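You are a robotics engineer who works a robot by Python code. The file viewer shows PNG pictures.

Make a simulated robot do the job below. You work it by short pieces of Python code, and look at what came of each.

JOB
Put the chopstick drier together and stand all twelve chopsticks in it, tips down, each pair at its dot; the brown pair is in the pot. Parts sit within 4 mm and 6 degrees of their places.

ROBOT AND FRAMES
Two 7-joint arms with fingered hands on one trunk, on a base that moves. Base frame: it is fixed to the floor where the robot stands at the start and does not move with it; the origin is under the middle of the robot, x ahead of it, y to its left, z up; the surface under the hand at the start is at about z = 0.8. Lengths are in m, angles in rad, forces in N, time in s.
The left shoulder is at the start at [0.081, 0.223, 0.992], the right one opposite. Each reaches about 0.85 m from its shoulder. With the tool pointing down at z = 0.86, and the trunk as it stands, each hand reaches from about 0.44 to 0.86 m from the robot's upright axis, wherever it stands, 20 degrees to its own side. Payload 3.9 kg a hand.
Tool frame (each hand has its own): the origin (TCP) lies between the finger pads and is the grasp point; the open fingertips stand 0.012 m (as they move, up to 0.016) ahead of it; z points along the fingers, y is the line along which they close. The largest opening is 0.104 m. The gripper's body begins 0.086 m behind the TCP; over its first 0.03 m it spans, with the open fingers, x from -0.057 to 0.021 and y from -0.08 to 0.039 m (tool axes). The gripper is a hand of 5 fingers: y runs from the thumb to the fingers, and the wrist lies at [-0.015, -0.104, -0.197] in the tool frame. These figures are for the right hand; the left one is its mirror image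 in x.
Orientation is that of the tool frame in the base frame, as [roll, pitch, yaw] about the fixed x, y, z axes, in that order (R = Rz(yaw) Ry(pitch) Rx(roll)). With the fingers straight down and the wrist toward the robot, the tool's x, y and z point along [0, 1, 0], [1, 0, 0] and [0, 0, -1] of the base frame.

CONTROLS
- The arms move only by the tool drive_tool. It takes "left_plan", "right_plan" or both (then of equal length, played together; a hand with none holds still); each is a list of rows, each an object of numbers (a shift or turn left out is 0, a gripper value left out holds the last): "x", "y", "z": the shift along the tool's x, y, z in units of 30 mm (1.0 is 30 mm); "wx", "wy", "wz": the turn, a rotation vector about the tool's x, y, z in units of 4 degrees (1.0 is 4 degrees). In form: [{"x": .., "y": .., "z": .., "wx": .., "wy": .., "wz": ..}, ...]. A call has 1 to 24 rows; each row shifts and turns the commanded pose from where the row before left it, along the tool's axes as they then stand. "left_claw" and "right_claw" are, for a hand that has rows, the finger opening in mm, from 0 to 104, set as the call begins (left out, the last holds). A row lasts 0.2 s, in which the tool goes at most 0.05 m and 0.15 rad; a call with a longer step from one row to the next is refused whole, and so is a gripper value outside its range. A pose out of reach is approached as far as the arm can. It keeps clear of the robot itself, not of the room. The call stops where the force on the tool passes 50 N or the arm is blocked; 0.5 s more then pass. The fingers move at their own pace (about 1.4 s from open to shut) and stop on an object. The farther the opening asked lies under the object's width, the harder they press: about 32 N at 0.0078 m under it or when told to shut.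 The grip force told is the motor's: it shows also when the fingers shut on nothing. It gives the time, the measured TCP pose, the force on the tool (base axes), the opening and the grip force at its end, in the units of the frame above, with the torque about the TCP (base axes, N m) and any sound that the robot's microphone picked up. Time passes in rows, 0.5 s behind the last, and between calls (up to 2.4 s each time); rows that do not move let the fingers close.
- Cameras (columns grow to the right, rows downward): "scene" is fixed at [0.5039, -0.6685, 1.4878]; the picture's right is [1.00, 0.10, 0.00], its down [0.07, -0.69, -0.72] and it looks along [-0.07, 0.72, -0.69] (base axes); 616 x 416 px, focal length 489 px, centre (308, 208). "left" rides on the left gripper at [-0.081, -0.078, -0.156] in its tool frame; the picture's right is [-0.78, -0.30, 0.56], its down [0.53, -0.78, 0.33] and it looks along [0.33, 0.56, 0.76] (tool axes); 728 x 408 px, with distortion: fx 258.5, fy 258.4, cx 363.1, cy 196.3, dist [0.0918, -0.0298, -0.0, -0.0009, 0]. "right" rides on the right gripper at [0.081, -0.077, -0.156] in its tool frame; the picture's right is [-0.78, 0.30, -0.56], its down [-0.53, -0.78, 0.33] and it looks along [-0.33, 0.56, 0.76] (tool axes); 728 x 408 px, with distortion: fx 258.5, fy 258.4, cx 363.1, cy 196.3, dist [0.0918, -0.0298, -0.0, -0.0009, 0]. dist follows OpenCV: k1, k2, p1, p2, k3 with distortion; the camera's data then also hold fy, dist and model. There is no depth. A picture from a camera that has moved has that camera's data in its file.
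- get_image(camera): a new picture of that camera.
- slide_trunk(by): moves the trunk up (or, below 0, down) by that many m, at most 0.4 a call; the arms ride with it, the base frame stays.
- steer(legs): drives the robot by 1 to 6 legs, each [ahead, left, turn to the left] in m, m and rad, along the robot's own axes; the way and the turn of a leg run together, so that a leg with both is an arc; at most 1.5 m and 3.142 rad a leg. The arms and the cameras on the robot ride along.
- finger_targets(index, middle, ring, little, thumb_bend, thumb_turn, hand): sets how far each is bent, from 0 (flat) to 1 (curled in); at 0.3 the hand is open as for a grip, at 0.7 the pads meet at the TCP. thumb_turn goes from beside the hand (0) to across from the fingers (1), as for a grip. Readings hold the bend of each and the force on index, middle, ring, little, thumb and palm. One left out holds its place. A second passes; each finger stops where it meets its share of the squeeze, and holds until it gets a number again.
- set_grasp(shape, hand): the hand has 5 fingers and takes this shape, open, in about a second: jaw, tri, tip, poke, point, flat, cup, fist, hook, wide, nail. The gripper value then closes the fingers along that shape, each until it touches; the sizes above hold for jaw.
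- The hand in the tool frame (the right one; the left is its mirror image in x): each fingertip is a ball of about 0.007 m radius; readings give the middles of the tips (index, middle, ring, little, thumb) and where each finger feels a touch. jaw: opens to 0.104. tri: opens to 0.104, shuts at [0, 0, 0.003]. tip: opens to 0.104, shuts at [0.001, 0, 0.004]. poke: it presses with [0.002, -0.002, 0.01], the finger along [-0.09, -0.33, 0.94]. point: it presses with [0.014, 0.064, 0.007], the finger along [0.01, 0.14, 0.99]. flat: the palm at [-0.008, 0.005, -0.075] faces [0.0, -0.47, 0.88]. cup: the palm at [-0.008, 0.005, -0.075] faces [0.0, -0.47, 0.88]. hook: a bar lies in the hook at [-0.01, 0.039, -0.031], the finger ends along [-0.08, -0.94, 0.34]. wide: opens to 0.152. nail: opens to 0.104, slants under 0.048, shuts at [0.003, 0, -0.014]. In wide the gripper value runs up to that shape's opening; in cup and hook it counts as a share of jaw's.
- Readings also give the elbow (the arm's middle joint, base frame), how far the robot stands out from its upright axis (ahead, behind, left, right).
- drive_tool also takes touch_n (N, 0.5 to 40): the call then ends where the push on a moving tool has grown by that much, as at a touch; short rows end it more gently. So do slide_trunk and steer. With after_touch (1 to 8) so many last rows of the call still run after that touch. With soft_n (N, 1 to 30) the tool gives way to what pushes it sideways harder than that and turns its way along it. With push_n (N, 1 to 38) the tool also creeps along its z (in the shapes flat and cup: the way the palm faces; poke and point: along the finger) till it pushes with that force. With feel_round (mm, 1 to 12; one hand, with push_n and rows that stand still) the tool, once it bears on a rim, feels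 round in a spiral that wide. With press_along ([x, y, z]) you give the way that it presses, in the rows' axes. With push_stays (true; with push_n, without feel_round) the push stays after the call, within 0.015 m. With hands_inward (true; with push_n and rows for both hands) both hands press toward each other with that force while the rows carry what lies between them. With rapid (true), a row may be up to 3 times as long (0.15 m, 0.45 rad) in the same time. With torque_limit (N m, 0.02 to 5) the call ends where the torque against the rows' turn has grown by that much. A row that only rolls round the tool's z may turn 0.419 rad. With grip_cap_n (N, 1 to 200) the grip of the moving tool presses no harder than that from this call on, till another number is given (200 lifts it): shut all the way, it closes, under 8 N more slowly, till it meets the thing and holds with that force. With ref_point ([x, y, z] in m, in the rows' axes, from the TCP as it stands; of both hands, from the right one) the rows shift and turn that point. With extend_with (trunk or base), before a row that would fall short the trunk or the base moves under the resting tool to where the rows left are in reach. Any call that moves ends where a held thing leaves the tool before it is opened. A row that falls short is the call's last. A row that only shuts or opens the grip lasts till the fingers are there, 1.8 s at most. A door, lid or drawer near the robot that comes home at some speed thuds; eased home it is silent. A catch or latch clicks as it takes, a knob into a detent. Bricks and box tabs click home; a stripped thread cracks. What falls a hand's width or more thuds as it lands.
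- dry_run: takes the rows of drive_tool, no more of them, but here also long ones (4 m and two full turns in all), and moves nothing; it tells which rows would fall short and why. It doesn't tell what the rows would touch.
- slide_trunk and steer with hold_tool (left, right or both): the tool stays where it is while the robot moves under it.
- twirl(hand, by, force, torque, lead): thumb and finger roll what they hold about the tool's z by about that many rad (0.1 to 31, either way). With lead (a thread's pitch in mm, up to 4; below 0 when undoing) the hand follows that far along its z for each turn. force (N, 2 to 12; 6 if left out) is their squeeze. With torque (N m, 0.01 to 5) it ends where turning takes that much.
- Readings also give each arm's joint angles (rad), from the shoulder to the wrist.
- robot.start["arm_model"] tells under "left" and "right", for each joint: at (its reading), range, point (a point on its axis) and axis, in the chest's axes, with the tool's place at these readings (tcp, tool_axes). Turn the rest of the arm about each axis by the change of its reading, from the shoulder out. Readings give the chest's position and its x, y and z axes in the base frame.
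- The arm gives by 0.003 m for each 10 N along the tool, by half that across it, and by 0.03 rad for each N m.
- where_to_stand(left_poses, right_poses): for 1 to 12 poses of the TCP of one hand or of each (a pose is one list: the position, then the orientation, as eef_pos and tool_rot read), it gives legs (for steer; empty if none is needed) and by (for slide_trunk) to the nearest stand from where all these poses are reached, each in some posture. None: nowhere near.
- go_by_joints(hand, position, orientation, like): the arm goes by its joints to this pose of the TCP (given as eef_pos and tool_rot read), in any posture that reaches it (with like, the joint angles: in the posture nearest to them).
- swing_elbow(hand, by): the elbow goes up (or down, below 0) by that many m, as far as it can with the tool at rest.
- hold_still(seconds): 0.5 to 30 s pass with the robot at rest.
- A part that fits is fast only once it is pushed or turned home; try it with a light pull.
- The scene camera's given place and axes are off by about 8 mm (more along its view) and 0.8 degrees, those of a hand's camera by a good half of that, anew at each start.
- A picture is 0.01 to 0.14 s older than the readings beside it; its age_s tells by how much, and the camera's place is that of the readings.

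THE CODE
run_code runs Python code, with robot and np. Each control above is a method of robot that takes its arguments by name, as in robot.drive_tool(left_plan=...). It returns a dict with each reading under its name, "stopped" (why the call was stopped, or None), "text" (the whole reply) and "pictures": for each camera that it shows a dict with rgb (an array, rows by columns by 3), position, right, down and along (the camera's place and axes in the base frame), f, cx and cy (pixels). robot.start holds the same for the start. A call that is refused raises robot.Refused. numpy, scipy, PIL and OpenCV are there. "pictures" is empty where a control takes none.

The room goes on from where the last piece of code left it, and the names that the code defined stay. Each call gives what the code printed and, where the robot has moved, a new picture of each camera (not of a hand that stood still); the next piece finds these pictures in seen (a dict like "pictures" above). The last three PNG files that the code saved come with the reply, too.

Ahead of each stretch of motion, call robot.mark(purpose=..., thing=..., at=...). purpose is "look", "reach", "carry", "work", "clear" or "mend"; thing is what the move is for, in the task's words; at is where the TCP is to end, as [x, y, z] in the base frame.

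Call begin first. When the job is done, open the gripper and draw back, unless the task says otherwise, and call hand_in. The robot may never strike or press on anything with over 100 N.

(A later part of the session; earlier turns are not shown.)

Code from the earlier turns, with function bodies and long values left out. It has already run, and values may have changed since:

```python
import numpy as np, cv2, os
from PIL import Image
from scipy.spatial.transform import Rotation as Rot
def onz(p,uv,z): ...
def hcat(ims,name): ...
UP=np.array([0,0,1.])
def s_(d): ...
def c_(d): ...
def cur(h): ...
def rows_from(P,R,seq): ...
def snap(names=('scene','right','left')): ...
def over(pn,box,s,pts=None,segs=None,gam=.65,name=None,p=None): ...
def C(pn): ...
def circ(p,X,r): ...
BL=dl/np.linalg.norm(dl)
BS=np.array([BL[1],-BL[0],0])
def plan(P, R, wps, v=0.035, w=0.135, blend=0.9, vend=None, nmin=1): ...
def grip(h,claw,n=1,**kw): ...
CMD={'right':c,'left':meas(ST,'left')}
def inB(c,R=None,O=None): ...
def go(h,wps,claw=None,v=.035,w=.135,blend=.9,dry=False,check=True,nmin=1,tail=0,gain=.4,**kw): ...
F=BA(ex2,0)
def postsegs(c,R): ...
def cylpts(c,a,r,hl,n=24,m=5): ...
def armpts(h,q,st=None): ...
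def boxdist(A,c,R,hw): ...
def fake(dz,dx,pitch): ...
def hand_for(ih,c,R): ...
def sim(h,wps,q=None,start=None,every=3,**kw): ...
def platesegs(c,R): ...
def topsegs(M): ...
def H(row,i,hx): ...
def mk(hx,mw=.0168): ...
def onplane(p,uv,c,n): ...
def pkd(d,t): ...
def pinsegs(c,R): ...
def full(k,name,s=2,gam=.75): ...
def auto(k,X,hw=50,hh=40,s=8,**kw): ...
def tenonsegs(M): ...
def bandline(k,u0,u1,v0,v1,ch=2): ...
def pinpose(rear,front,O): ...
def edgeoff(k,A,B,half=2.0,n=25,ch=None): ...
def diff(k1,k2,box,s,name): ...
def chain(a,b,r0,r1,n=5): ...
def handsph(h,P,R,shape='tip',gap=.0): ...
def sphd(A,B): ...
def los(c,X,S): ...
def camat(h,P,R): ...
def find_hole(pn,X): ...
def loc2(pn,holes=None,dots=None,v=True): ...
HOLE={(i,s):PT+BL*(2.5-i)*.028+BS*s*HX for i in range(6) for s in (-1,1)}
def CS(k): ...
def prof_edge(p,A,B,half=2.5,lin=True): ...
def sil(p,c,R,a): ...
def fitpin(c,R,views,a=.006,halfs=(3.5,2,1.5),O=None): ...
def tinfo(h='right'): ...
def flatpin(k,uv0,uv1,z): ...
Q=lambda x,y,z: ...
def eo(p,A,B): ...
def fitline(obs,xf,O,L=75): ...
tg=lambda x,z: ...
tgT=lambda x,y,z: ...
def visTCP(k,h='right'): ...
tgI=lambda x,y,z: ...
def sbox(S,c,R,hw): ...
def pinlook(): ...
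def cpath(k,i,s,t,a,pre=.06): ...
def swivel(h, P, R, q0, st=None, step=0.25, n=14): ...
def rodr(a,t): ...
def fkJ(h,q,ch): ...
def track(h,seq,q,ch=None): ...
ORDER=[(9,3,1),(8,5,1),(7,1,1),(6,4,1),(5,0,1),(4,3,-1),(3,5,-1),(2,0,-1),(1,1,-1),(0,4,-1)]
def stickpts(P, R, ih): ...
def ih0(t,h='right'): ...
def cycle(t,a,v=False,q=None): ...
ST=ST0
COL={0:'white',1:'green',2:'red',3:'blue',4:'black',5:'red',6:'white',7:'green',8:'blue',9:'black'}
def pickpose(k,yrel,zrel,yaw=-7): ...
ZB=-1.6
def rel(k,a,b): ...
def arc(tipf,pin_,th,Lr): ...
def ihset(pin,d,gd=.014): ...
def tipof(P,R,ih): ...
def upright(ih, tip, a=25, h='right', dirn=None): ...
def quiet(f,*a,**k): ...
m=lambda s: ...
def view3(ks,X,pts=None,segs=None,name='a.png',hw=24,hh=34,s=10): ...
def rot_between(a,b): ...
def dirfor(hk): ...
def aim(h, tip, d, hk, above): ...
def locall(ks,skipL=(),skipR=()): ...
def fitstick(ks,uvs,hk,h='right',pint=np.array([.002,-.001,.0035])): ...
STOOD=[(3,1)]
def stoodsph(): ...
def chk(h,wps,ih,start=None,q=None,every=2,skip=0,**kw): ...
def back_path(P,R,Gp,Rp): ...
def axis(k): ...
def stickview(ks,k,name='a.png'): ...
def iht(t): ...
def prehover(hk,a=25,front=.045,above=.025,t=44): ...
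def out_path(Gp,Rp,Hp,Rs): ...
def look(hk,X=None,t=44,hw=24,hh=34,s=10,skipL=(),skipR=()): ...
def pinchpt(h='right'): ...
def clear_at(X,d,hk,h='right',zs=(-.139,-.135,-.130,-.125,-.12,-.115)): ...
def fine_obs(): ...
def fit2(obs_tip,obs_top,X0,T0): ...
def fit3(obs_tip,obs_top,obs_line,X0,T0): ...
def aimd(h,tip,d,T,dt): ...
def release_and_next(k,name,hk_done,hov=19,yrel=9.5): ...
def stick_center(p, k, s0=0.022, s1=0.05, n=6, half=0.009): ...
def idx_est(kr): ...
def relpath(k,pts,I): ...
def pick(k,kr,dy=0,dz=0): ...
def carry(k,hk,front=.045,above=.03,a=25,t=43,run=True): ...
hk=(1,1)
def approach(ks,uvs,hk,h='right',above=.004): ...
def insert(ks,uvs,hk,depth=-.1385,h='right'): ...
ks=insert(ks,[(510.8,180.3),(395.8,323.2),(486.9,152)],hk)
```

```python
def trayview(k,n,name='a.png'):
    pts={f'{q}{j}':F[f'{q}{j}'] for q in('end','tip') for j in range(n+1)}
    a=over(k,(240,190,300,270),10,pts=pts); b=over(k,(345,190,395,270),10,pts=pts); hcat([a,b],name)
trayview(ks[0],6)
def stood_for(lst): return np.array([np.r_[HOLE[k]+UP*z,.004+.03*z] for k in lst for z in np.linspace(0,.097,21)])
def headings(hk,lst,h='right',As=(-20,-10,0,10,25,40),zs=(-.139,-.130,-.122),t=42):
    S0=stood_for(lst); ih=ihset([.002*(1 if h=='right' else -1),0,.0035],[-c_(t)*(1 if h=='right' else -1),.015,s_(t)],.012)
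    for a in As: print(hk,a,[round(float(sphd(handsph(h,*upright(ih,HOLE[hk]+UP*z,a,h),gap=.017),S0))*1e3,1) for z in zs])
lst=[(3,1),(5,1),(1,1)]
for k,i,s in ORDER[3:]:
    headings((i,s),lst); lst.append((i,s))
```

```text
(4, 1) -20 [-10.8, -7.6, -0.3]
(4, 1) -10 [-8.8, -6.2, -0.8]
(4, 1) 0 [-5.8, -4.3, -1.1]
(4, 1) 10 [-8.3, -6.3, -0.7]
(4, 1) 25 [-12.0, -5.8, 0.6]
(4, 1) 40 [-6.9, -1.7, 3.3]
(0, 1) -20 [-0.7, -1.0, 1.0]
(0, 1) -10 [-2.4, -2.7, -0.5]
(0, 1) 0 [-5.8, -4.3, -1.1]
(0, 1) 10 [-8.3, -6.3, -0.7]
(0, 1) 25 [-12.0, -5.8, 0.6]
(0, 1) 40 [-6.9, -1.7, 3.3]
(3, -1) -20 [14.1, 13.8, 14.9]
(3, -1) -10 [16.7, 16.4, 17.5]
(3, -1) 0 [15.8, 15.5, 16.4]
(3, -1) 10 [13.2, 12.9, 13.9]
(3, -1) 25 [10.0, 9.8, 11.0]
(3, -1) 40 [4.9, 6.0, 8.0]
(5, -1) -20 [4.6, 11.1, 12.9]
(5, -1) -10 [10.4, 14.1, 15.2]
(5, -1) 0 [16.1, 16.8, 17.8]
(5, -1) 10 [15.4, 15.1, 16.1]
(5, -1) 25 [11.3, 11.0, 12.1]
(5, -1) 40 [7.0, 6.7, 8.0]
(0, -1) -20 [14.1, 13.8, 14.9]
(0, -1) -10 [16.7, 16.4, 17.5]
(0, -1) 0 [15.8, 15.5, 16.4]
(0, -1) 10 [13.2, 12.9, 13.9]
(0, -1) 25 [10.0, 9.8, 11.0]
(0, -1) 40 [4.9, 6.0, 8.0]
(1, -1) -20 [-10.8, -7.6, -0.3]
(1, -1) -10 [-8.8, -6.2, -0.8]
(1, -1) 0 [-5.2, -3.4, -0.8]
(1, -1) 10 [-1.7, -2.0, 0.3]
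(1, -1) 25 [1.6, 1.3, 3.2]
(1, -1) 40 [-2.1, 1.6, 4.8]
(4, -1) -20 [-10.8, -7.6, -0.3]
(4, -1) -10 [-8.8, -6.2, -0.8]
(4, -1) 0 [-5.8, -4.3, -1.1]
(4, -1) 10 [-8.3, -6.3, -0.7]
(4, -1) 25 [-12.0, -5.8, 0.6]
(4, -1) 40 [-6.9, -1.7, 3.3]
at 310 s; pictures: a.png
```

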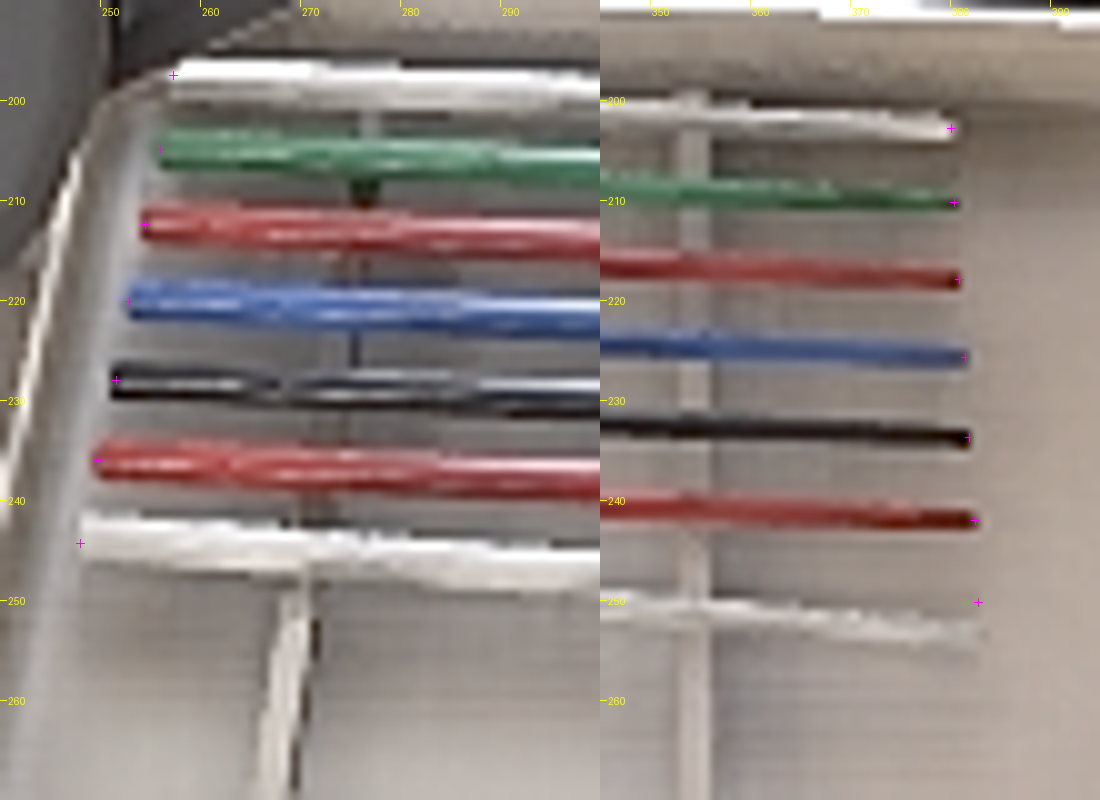

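```python
F['end6']=onz(C(ks[0]),np.array([248.3,243.3]),.8183); F['tip6']=onz(C(ks[0]),np.array([383.,253.3]),.8183); print(F['end6'],F['tip6'])
def stood_for(lst):
    S=[]
    for k in lst:
        S+=[np.r_[HOLE[k]+UP*z,.004+.04*z] for z in np.linspace(0,.088,19)]
        S+=[np.r_[HOLE[k]+UP*.094+.004*(np.cos(a)*BS+np.sin(a)*BL),.004] for a in np.arange(8)*np.pi/4]+[np.r_[HOLE[k]+UP*.094,.004]]
    return np.array(S)
def stoodsph(): return stood_for(STOOD)
lst=[(3,1),(5,1),(1,1)]
for k,i,s in ORDER[3:]:
    headings((i,s),lst,As=(10,25,40,50),zs=(-.139,-.130,-.125,-.120)); lst.append((i,s))
```

```text
[ 0.3428 -0.1047  0.8183] [ 0.5818 -0.1046  0.8183]
(4, 1) 10 [-9.3, -3.4, -0.8, 3.1]
(4, 1) 25 [-8.7, -2.6, 1.3, 4.7]
(4, 1) 40 [-5.0, -0.1, 3.9, 7.2]
(4, 1) 50 [-1.6, 2.7, 6.1, 9.4]
(0, 1) 10 [-9.3, -3.4, -0.8, 3.1]
(0, 1) 25 [-8.7, -2.6, 1.3, 4.7]
(0, 1) 40 [-5.0, -0.1, 3.9, 7.2]
(0, 1) 50 [-1.6, 2.7, 6.1, 6.7]
(3, -1) 10 [12.3, 12.2, 13.3, 15.2]
(3, -1) 25 [8.9, 9.1, 10.3, 12.4]
(3, -1) 40 [4.4, 5.9, 7.3, 9.8]
(3, -1) 50 [0.8, 3.1, 4.7, 7.5]
(5, -1) 10 [14.5, 14.3, 15.2, 17.0]
(5, -1) 25 [10.4, 10.2, 11.3, 13.4]
(5, -1) 40 [6.1, 5.9, 7.3, 9.8]
(5, -1) 50 [3.3, 3.1, 4.7, 7.5]
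(0, -1) 10 [12.3, 12.2, 13.3, 15.2]
(0, -1) 25 [8.9, 9.1, 10.3, 12.4]
(0, -1) 40 [4.4, 5.9, 7.3, 9.8]
(0, -1) 50 [0.8, 3.1, 4.7, 6.7]
(1, -1) 10 [-2.7, -2.3, 0.3, 4.0]
(1, -1) 25 [0.7, 0.7, 2.7, 6.0]
(1, -1) 40 [-0.2, 1.7, 4.5, 8.1]
(1, -1) 50 [-9.2, -5.8, -1.2, 1.4]
(4, -1) 10 [-9.3, -3.4, -0.8, 3.1]
(4, -1) 25 [-8.7, -2.6, 1.3, 4.7]
(4, -1) 40 [-5.0, -0.1, 3.9, 7.2]
(4, -1) 50 [-1.6, 2.7, 4.7, 7.5]
at 310 s; pictures: none, as the robot has not moved
```

```python
def spacing(k):
    if k==0: return 20.
    A,B=axis(k); A2,B2=axis(k-1); d=(B-A)/np.linalg.norm(B-A); d2=(B2-A2)/np.linalg.norm(B2-A2); return float(np.cross(UP,d)@((A2+d2*.015)-(A+d*.015))*1e3)
def pick(k,kr,dy=0,dz=0):
    sp=spacing(k); print('spacing',sp)
    wps=relpath(k,[(15,min(sp/2-.5,9),7.8,.007),(15,sp-18.9,7,.004),(15,sp-17.5,0,.004)],idx_est(kr)+np.array([0,dy,dz])/1000)
    go('right',wps,blend=.35)
    grip('right',0,n=2,grip_cap_n=10); tinfo()
    ks=snap(['scene','right']); stickview(ks,k); over(ks[0],(235,190,400,300),6,name='b.png',segs=[axis(j) for j in range(max(0,k-2),k+1)]); return ks
def stickview(ks,k,name='a.png'):
    Pm,Rm=cur('right'); Pv,Rv=visTCP(ks[1]); T=np.array(ST['right_fingertips']); TW=Pv+T@Rv.T; E=axis(k)[0]+np.array([.016,0,0])
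    sg=[axis(j) for j in range(max(0,k-3),k+1)]
    a,_=auto(ks[0],E,30,36,10,pts=dict(i=TW[0],t=TW[4]),segs=sg+circ(C(ks[0]),TW[0],.007)+circ(C(ks[0]),TW[4],.007))
    b,_=auto(ks[1],E,50,45,8,pts=dict(i=TW[0],t=TW[4]),segs=sg+circ(C(ks[1]),TW[0],.007)+circ(C(ks[1]),TW[4],.007)); hcat([a,b],name)
    A,B=axis(k); d=(B-A)/np.linalg.norm(B-A); M=np.array([d,np.cross(UP,d),UP])
    print('index (along,left,up): vis',(M@(TW[0]-A)*1000).round(1),'read',(M@(Pm+Rm@T[0]-A)*1000).round(1),'cmd',(M@(CMD['right'][0]+Rm@T[0]-A)*1000).round(1))
def release_and_next(k,name,hk_done,hov=19,yaw=-7):
    P,R=CMD['right']
    robot.mark(purpose='clear',thing=name+' chopstick',at=P.tolist())
    grip('right',15,n=1); STOOD.append(hk_done)
    Gp,Rp=pickpose(k,min(spacing(k)/2-.5,9)-1,hov+ZB,yaw=yaw)
    wps=back_path(P,R,Gp,Rp); chk('right',wps,None,v=.047,w=.146,blend=.8,every=40,skip=1)
    robot.mark(purpose='reach',thing=COL[k]+' chopstick',at=pickpose(k,2,ZB)[0].tolist())
    go('right',wps,v=.047,w=.146,blend=.8)
    ks=snap(); tinfo(); stickview(ks,k)
    locall([ks[2]],STOOD); b=over(ks[2],(440,0,620,200),4); c=over(ks[0],(440,120,600,330),4,p=CS(ks[0])); hcat([c,b],'b.png'); return ks
ks=release_and_next(6,'green',(1,1),yaw=-5)
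```

```text
t 311.4 stopped: None open 0.0115 grip 0.1 ff [0.0, 0.0, 0.1, 0.0, 0.0, 0.0] F [0.0, -0.8, -0.1] 
  tips [[0.0009, 0.0133, 0.005], [-0.0091, -0.0026, -0.0482], [0.0002, -0.0148, 0.0033]] {}
0 [ 0.761 -0.068  1.062] tip None [ 0.95  0.14 -0.74  1.28 -0.01 -1.24  1.93] el [ 0.35 -0.25  1.09] e 0.000
22 [ 0.356 -0.111  0.839] tip None [ 0.62  0.98 -1.67  2.23 -0.33 -0.67  0.27] el [ 0.19 -0.48  1.11] e 0.000
rows 23 maxstep 0.17 err 0.000 {'hand-tray': -0.002, 'hand-hob': 0.183, 'hand-drier': 0.075, 'hand-tenL': 0.076, 'hand-tenR': 0.094, 'hand-other': 0.118, 'hand-stood': 0.011}
t 317.2 rows 23 stopped:  | at [ 0.3543 -0.1091  0.8403] err mm [-1.7  1.8  1.2] deg [ 0.09  0.23 -0.43] F [0.1, -0.5, 0.2] open 0.0115 ff [0.0, 0.0, 0.0, 0.1, 0.1, 0.0] q [ 0.65  0.98 -1.7   2.24 -0.33 -0.7   0.29] elbow [0.1866, -0.4829, 1.1081]
kept ['s110', 'r114', 'l68']
t 317.2 open 0.0115 ff [0.0, 0.0, 0.0, 0.1, 0.1, 0.0] F [0.1, -0.5, 0.2] tips [[0.9, 13.3, 5.0], [0.2, -14.8, 3.3]] dist 28.2 world [[0.3581, -0.0961, 0.8359], [0.3549, -0.124, 0.8376]]
s110 (227, 208, 287, 280) 10
r114 (287, 194, 387, 284) 8
index (along,left,up): vis [13.3  8.3 18.4] read [15.3  8.6 19.1] cmd [16.3  7.5 18.4]
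l68 12 pose fix [-2.5 -2.4 -3.5 -0.2 -2.8 -2.4] res 7.7
at 317 s; pictures: scene, right, a.png, b.png
```

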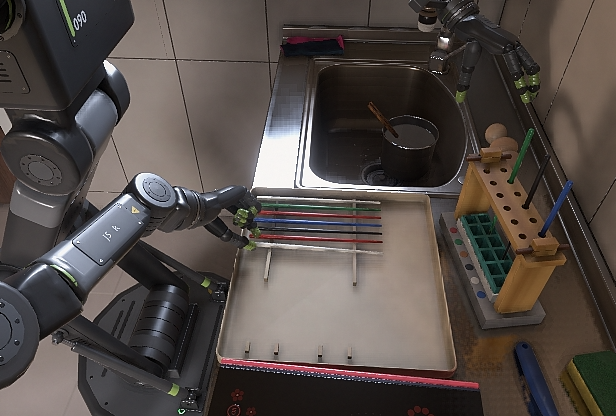

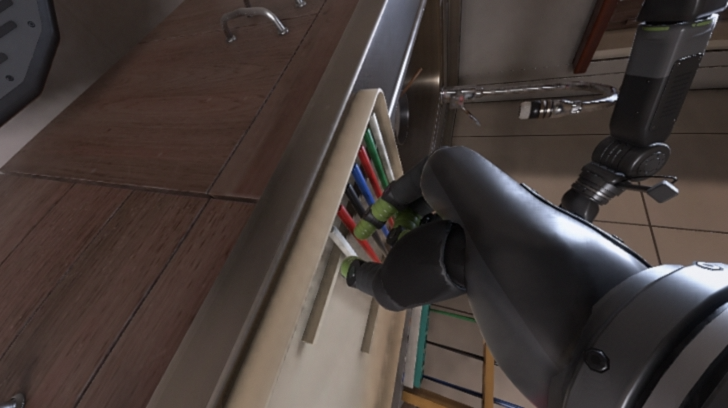

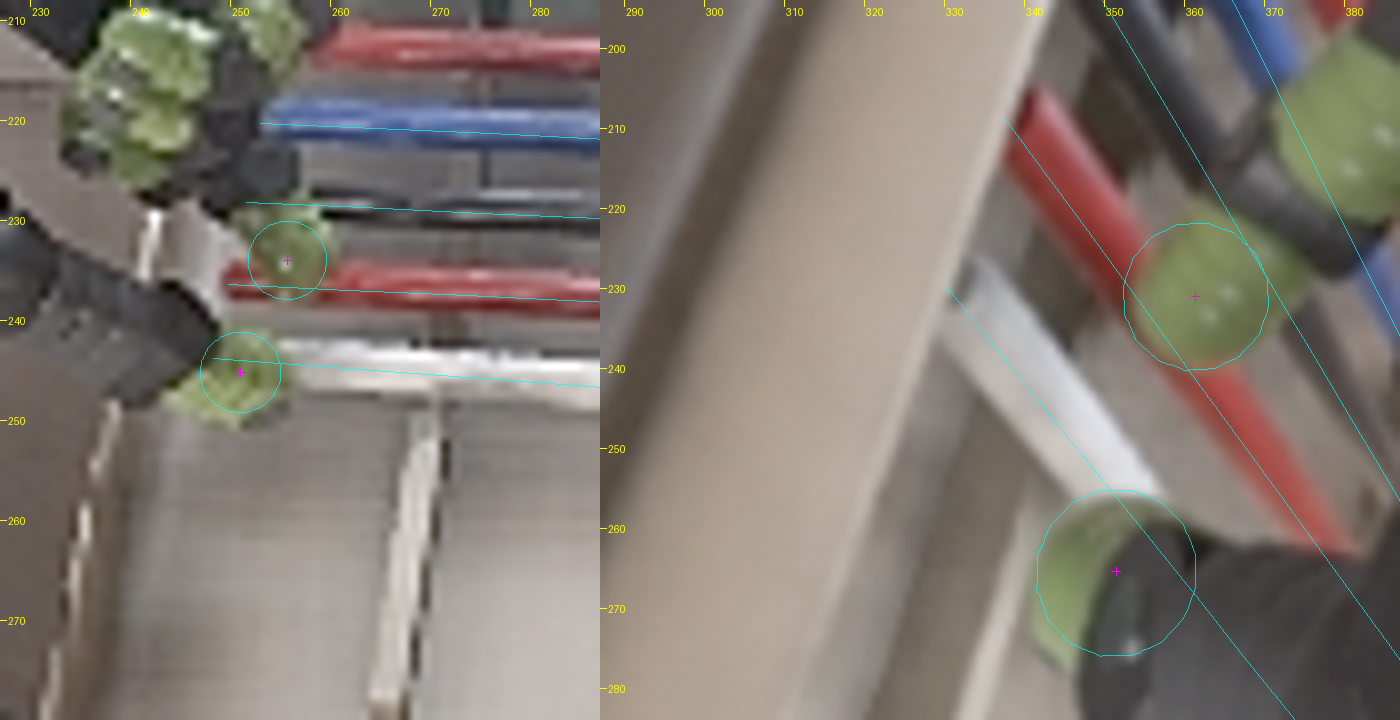

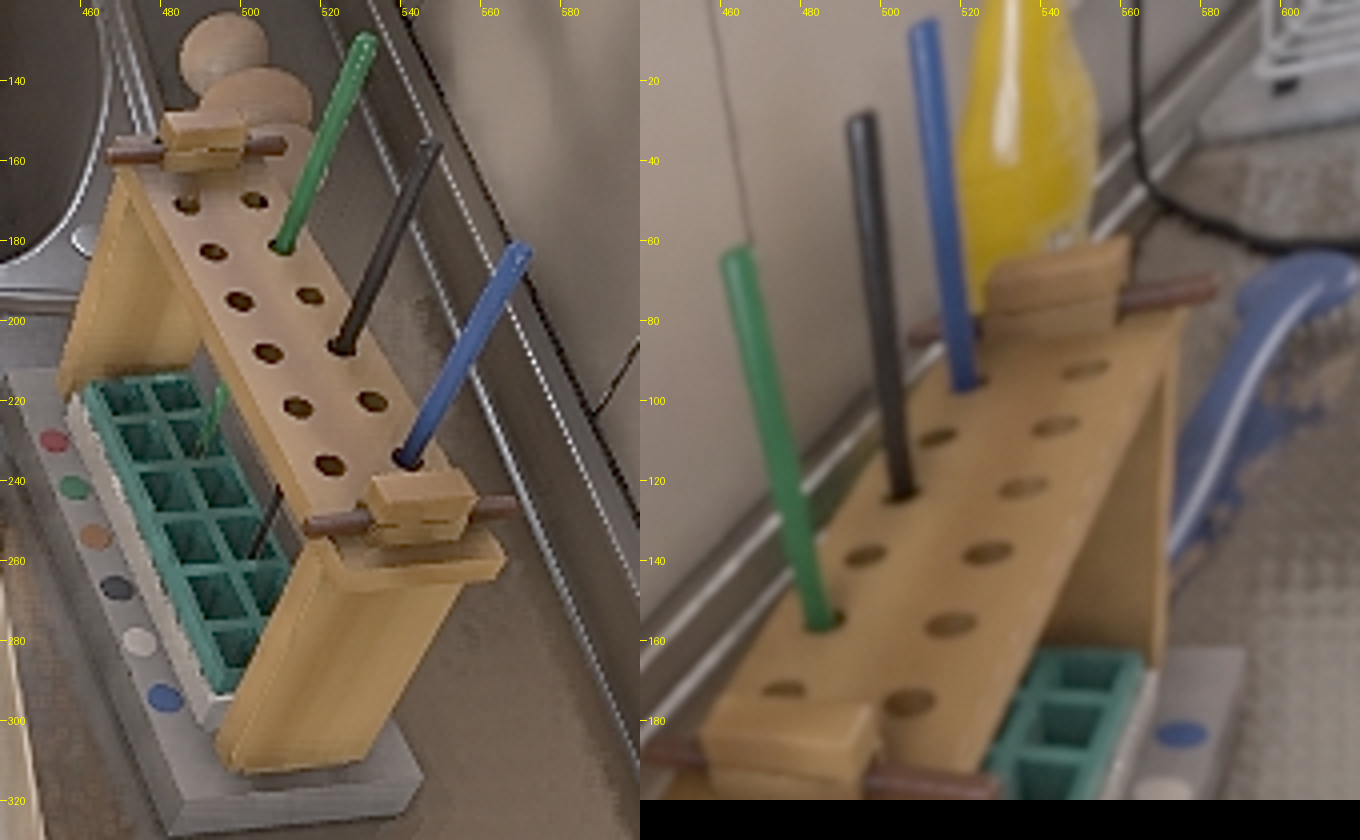

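```python
def pinch_ok(h='right'):
    T=np.array(ST[h+'_fingertips']); ff=ST[h+'_finger forces']; return 13.5<np.linalg.norm(T[0]-T[4])*1e3<19 and min(ff[0],ff[4])>6
def pick_carry(k,kr,hk,a,dy=0,dz=0,**kw):
    ks=pick(k,kr,dy,dz); im=Image.open('b.png').copy(); assert pinch_ok()
    Hp,Rs=prehover(hk,a=a,front=.045,above=.03,t=42); t=robot.dry_run(right_plan=rows_from(*CMD['right'],plan(*CMD['right'],out_path(*CMD['right'],Hp,Rs),.047,.146,.8)[:24]))['text'].split('\n')[0]; print(t)
    return carry(k,hk,a=a,t=42,**kw)
hk=(4,1); ks=pick_carry(6,ks[1],hk,40)
```

```text
spacing 18.161196403252504
index now [14.2  9.7 19.6]
t 318.9 rows 7 stopped:  | at [ 0.3584 -0.1177  0.8172] err mm [ 2.3  1.6 -2.8] deg [ 0.04 -0.03 -0.26] F [-0.1, 0.2, -0.3] open 0.0115 ff [0.0, 0.0, 0.0, 0.1, 0.1, 0.0] q [ 0.61  0.98 -1.68  2.17 -0.39 -0.64  0.33] elbow [0.1842, -0.4807, 1.1032]
t 320.1 stopped: None open 0.0007 grip 10.3 ff [10.1, 0.1, 0.1, 0.0, 10.0, 0.0] F [-0.6, -0.1, 0.7] 
  tips [[0.0016, 0.007, 0.0054], [-0.0081, -0.0031, -0.052], [0.0004, -0.0091, 0.0031]] {'right_touch': [[0.0012, 0.0033, 0.0037], None, None, None, [0.0005, -0.0037, 0.0035]]}
t 320.1 open 0.0007 ff [10.1, 0.1, 0.1, 0.0, 10.0, 0.0] F [-0.6, -0.1, 0.7] tips [[1.6, 7.0, 5.4], [0.4, -9.1, 3.1]] dist 16.3 world [[0.3612, -0.1107, 0.8123], [0.3591, -0.1267, 0.8149]]
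  touch 0 [0.0012, 0.0033, 0.0037] from ball (world mm) [-1.1 -3.6  1.6]
  touch 4 [0.0005, -0.0037, 0.0035] from ball (world mm) [ 0.7  5.4 -0.4]
kept ['s111', 'r115']
s111 (227, 208, 287, 280) 10
r115 (312, 185, 412, 275) 8
index (along,left,up): vis [16.9 -6.3 -2.3] read [18.4 -6.  -4.5] cmd [17.2 -7.2 -3.1]
every row is in reach
0 [ 0.357 -0.119  0.824] tip [ 0.583 -0.143  0.812] [ 0.62  0.98 -1.68  2.18 -0.37 -0.64  0.32] el [ 0.18 -0.49  1.11] e 0.000
20 [ 0.735 -0.16   1.222] tip [ 0.737 -0.156  0.995] [ 1.31  0.58 -0.91  1.48  0.69 -1.21  1.69] el [ 0.35 -0.39  1.21] e 0.000
rows 21 maxstep 0.16 err 0.000 {'hand-tray': -0.017, 'hand-hob': 0.174, 'hand-drier': 0.228, 'hand-tenL': 0.22, 'hand-tenR': 0.217, 'hand-other': 0.24, 'hand-stood': 0.154, 'st-tray': -0.015, 'st-hob': 0.124, 'st-drier': 0.028, 'st-tenL': 0.133, 'st-tenR': 0.044, 'st-other': 0.222, 'st-wall': 0.183, 'st-stood': 0.043}
t 325.6 rows 21 stopped:  | at [ 0.7328 -0.1588  1.2231] err mm [-2.5  0.8  0.9] deg [-0.17 -0.43  0.32] F [0.6, 0.7, -0.5] open 0.0 ff [10.0, 0.1, 0.0, 0.0, 10.0, 0.1] q [ 1.31  0.59 -0.91  1.52  0.69 -1.22  1.7 ] elbow [0.3422, -0.3931, 1.2079]
kept ['s112', 'r116', 'l69']
t 325.6 open 0.0 ff [10.0, 0.1, 0.0, 0.0, 10.0, 0.1] F [0.6, 0.7, -0.5] tips [[0.9, 7.5, 4.9], [0.8, -9.1, 2.4]] dist 16.8 world [[0.7414, -0.1601, 1.2206], [0.7271, -0.1513, 1.2219]]
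  touch 0 [0.0019, 0.003, 0.0045] from ball (world mm) [-3.3  3.1  0.9]
  touch 4 [0.0006, -0.0047, 0.0025] from ball (world mm) [ 3.4 -2.8 -0.1]
r116 12 pose fix [ 3.2 -0.6 -0.3 -0.2  0.  -0.6] res 4.3
l69 11 pose fix [-2.  -1.8 -3.6 -0.2 -2.9 -2.4] res 3.8
s112 (478, 167, 538, 247)
r116 (362, 286, 422, 366)
l69 (535, 35, 595, 115)
at 326 s; pictures: scene, right, b.png, a.png
```

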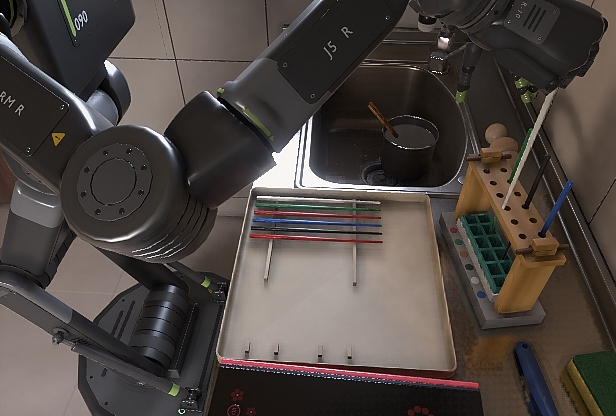

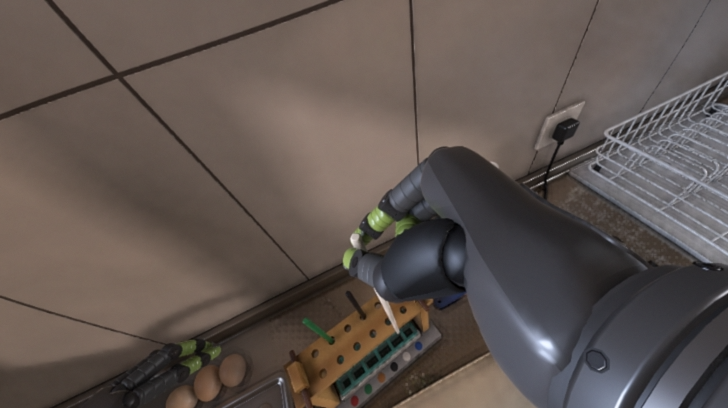

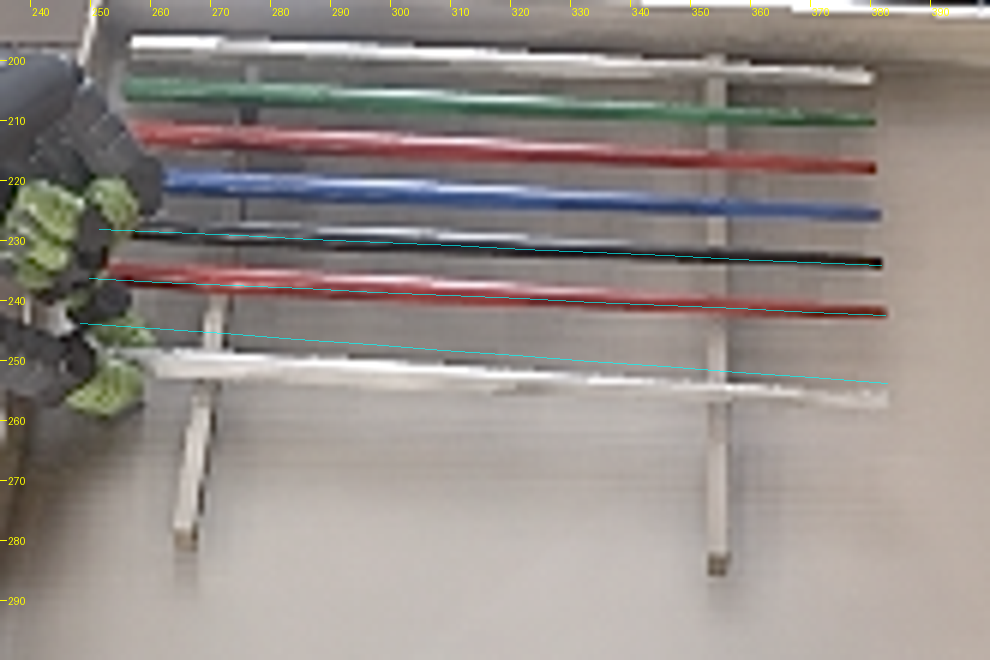

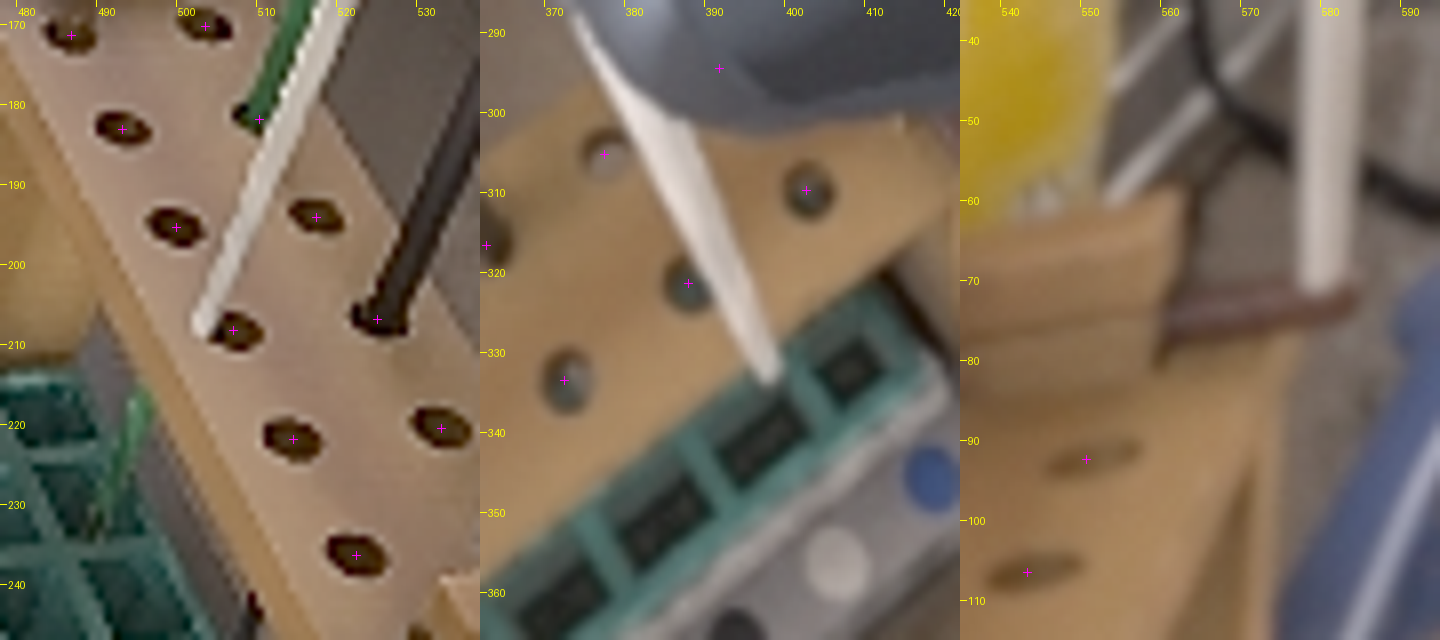

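```python
ks=approach(ks,[(503.2,208.6),(398.2,333.3),(580.3,71.2)],hk)
```

```text
tip [-55.7  -1.5  31.8] res [-0.6  0.  -0.2 -0.5 -0.  -0. ] pin [-48.7   0.8 256.8] L 0.2251 in hand [-0.765 -0.026  0.643] t 40.0
t 327.9 rows 8 stopped:  | at [ 0.7834 -0.1488  1.1947] err mm [-1.2  1.2 -0.1] deg [ 0.12  0.08 -0.  ] F [-0.5, -0.5, 0.6] open 0.0 ff [10.1, 0.0, 0.1, 0.0, 10.0, 0.0] q [ 1.31  0.48 -0.94  1.28  0.65 -1.06  1.64] elbow [0.3608, -0.3622, 1.2026]
kept ['s113', 'r117', 'l70']
t 327.9 open 0.0 ff [10.1, 0.0, 0.1, 0.0, 10.0, 0.0] F [-0.5, -0.5, 0.6] tips [[0.9, 7.5, 4.9], [0.8, -9.1, 2.4]] dist 16.8 world [[0.792, -0.1501, 1.1923], [0.7778, -0.1413, 1.1936]]
  touch 0 [0.0008, 0.0036, 0.0041] from ball (world mm) [-3.5  1.9  0.4]
  touch 4 [0.0017, -0.0044, 0.0032] from ball (world mm) [ 4.4 -2.   0.2]
r117 7 pose fix [ 0.3  0.2 -0.7 -2.3  0.  -0.7] res 4.7
l70 11 pose fix [-1.8 -2.2 -3.6 -0.2 -2.9 -2.3] res 4.4
s113 (514, 192, 554, 240)
r117 (378, 307, 418, 355)
l70 (493, 79, 533, 127)
at 328 s; pictures: scene, right, a.png
```

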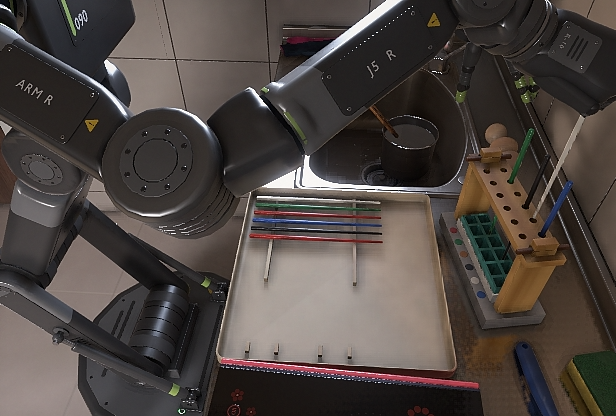

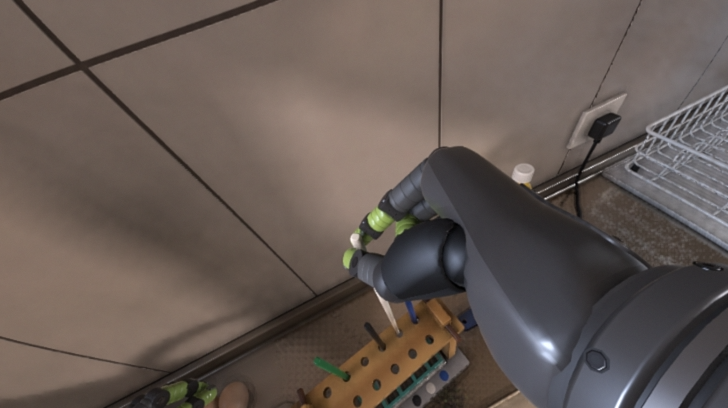

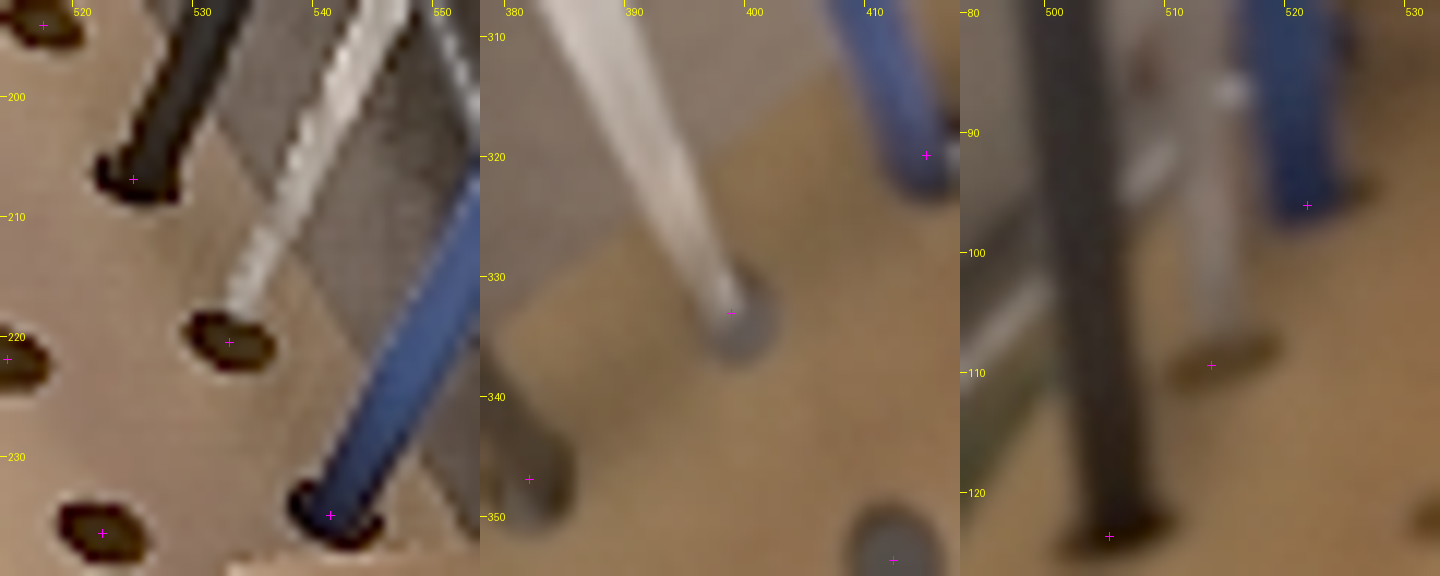

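```python
ks=insert(ks,[(533.6,218.2),(398.6,333.2),(514.5,106.8)],hk,depth=-.120)
```

```text
tip [-0.8  0.7  3.9] res [-0.3  0.2 -0.1  0.  -0.2 -0.2] pin [  3.2   0.9 229.7] L 0.2258 in hand [-0.767 -0.027  0.641] t 39.9
{-0.139: -4.9, -0.135: -2.2, -0.13: -0.2, -0.125: 3.1, -0.12: 6.5, -0.115: 9.5}
t 329.5 rows 6 stopped: stopped in row 5 (right hand): the force on the tool changed by as much as was asked; the commanded pose now l | at [ 0.7834 -0.1507  1.1904] err mm [-0.  -0.1  8.5] deg [0.01 0.03 0.09] F [-0.7, -0.3, 0.9] open 0.0 ff [10.2, 0.0, 0.0, 0.0, 10.2, 0.0] q [ 1.29  0.48 -0.93  1.28  0.64 -1.05  1.65] elbow [0.3583, -0.363, 1.1987]
kept ['s114', 'r118', 'l71']
t 329.5 open 0.0 ff [10.2, 0.0, 0.0, 0.0, 10.2, 0.0] F [-0.7, -0.3, 0.9] tips [[0.9, 7.5, 4.9], [0.8, -9.1, 2.4]] dist 16.8 world [[0.792, -0.152, 1.1881], [0.7777, -0.1432, 1.1893]]
  touch 0 [0.0006, 0.003, 0.0042] from ball (world mm) [-4.   2.2  0.1]
  touch 4 [0.0015, -0.0042, 0.0026] from ball (world mm) [ 4.2 -2.6  0.5]
at 329 s; pictures: scene, right, a.png
```

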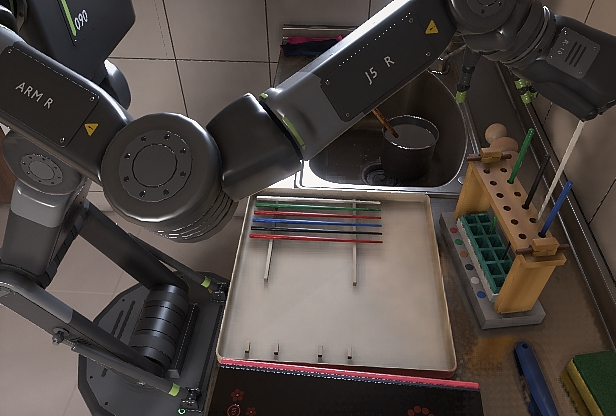

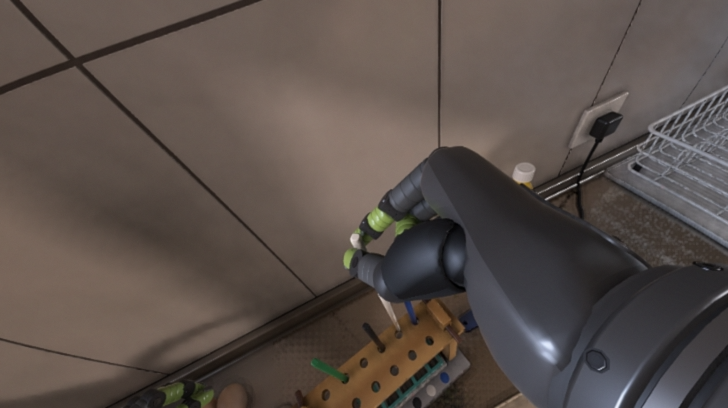

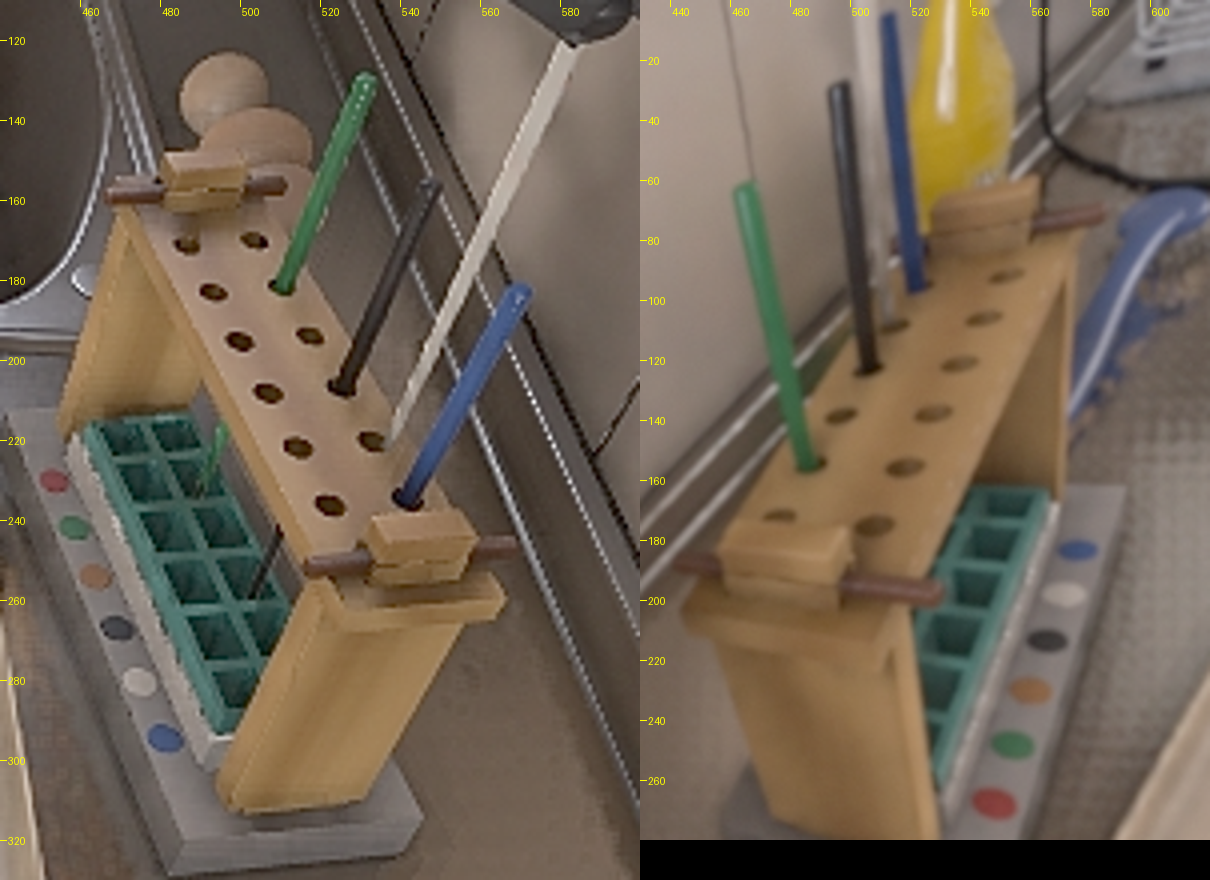

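```python
locall(ks,STOOD+[hk],STOOD+[hk])
view3(ks,HOLE[hk]+UP*.008,pts=HOLE,hw=20,hh=24,s=12)
a=over('r117',(340,225,420,345),6); b=over(ks[1],(340,225,420,345),6); hcat([a,b],'b.png')
for k in ('r117',ks[1]):
    Pv,Rv=visTCP(k); print(k,inB(Pv,O=HOLE[hk]),np.degrees(Rot.from_matrix(Rv@visTCP('r117')[1].T).as_rotvec()).round(2))
print(ST['stopped'])
```

```text
r118 7 pose fix [ 0.5 -0.2  0.1 -1.6  0.1 -0.5] res 5.0
l71 11 pose fix [-1.  -2.8 -4.1 -1.  -2.4 -2.4] res 2.2
s114 (514, 192, 554, 240)
r118 (377, 308, 417, 356)
l71 (493, 79, 533, 127)
r117 [  0.8  -1.5 231.5] [0. 0. 0.]
r118 [  1.4  -2.7 226. ] [ 0.03 -0.34  0.02]
stopped in row 5 (right hand): the force on the tool changed by as much as was asked; the commanded pose now lies on the row's line, as far along as the tool got
at 329 s; pictures: a.png, b.png
```

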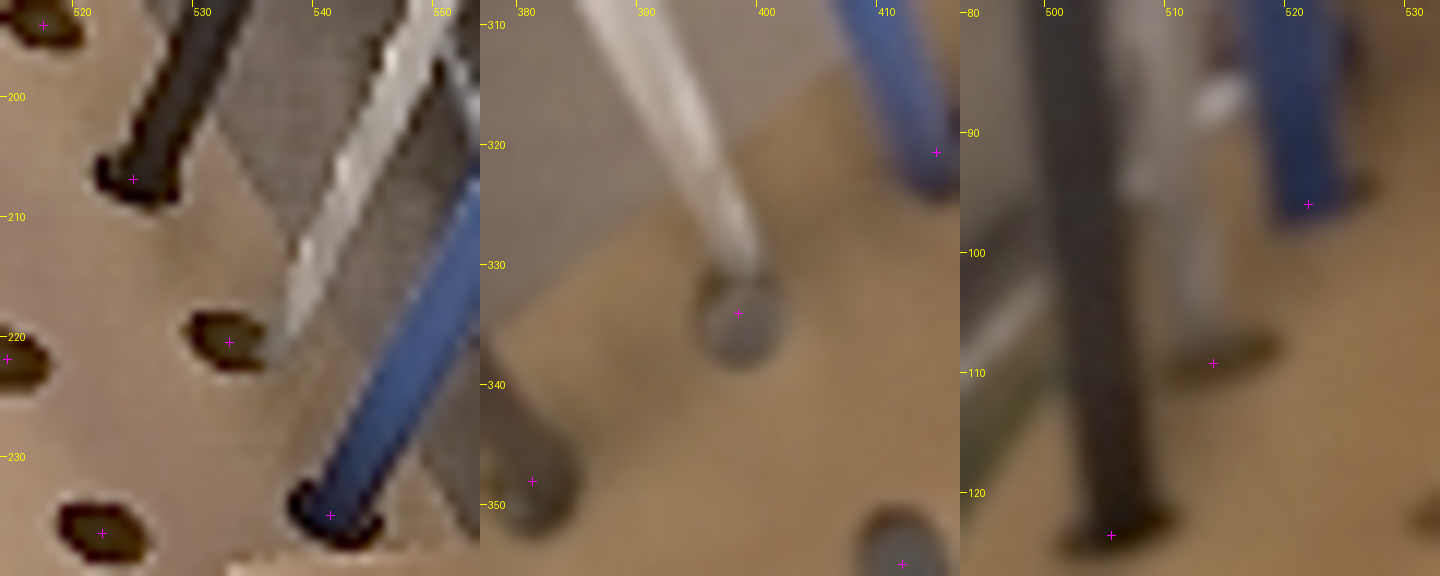

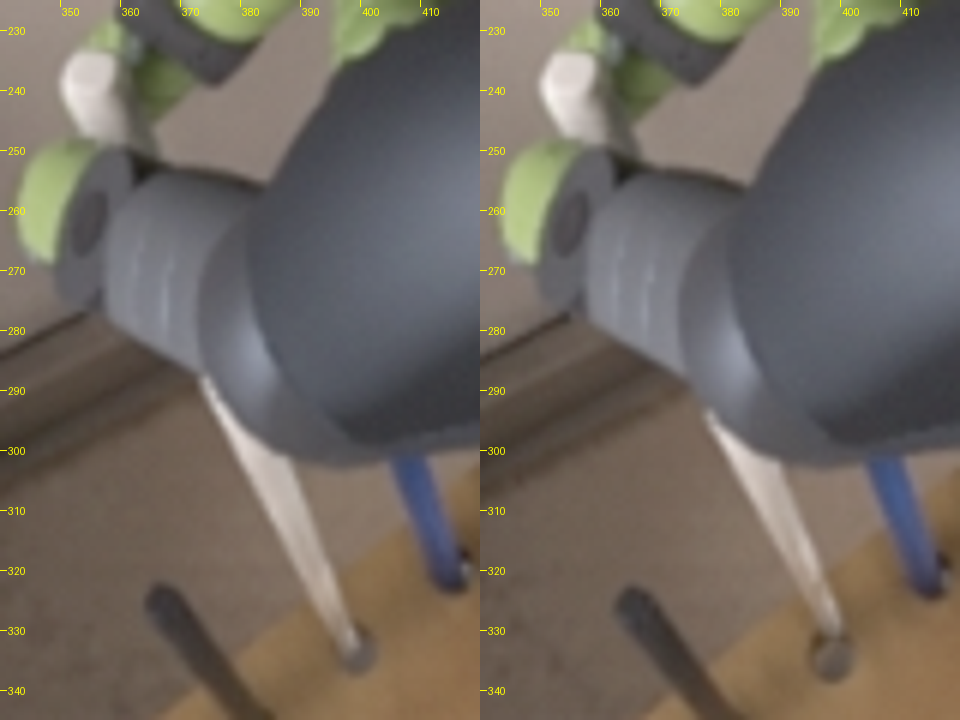

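```python
X,d,L=fitstick(ks,[(536.6,221.6),(398.8,330.3),(513,107.3)],hk,pint=pinchpt())
BIAS=(-.0012*BS+.0010*BL)
robot.mark(purpose='mend',thing='white chopstick',at=(HOLE[hk]+UP*.105).tolist())
P,R=CMD['right']; W=aim('right',X,d,hk,.0035)
go('right',[(P+UP*.0035,R,.002),(W[0]+BIAS,W[1],.002)],w=.02,blend=.3,gain=0)
ks=look(hk,X=HOLE[hk]+UP*.008,hw=20,hh=24,s=12)
```

```text
tip [ 2.7 -3.4  1.1] res [-0.5  0.   0.4  0.1 -0.6 -0.2] pin [  3.8  -0.4 224.3] L 0.2232 in hand [-0.769 -0.013  0.639] t 39.7
t 330.5 rows 4 stopped:  | at [ 0.7822 -0.1513  1.1944] err mm [ 1.5 -1.6  1.6] deg [-0.25 -0.25 -0.1 ] F [-0.2, 0.6, 0.2] open 0.0 ff [10.1, 0.0, 0.1, 0.0, 10.1, 0.0] q [ 1.29  0.49 -0.92  1.3   0.64 -1.06  1.65] elbow [0.3581, -0.3635, 1.2002]
kept ['s115', 'r119', 'l72']
t 330.5 open 0.0 ff [10.1, 0.0, 0.1, 0.0, 10.1, 0.0] F [-0.2, 0.6, 0.2] tips [[0.9, 7.5, 4.9], [0.8, -9.1, 2.4]] dist 16.8 world [[0.7908, -0.1526, 1.192], [0.7766, -0.1438, 1.1933]]
  touch 0 [0.0014, 0.0031, 0.0037] from ball (world mm) [-3.8  2.3  1.1]
  touch 4 [0.0009, -0.0043, 0.003] from ball (world mm) [ 4.1 -2.6 -0.2]
r119 7 pose fix [-0.2  0.3 -0.1 -2.4 -0.4 -1. ] res 4.7
l72 10 pose fix [-1.2 -2.6 -3.1 -1.3 -2.4 -2.1] res 1.1
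s115 (514, 192, 554, 240)
r119 (378, 305, 418, 353)
l72 (493, 79, 533, 127)
at 330 s; pictures: scene, right, a.png
```

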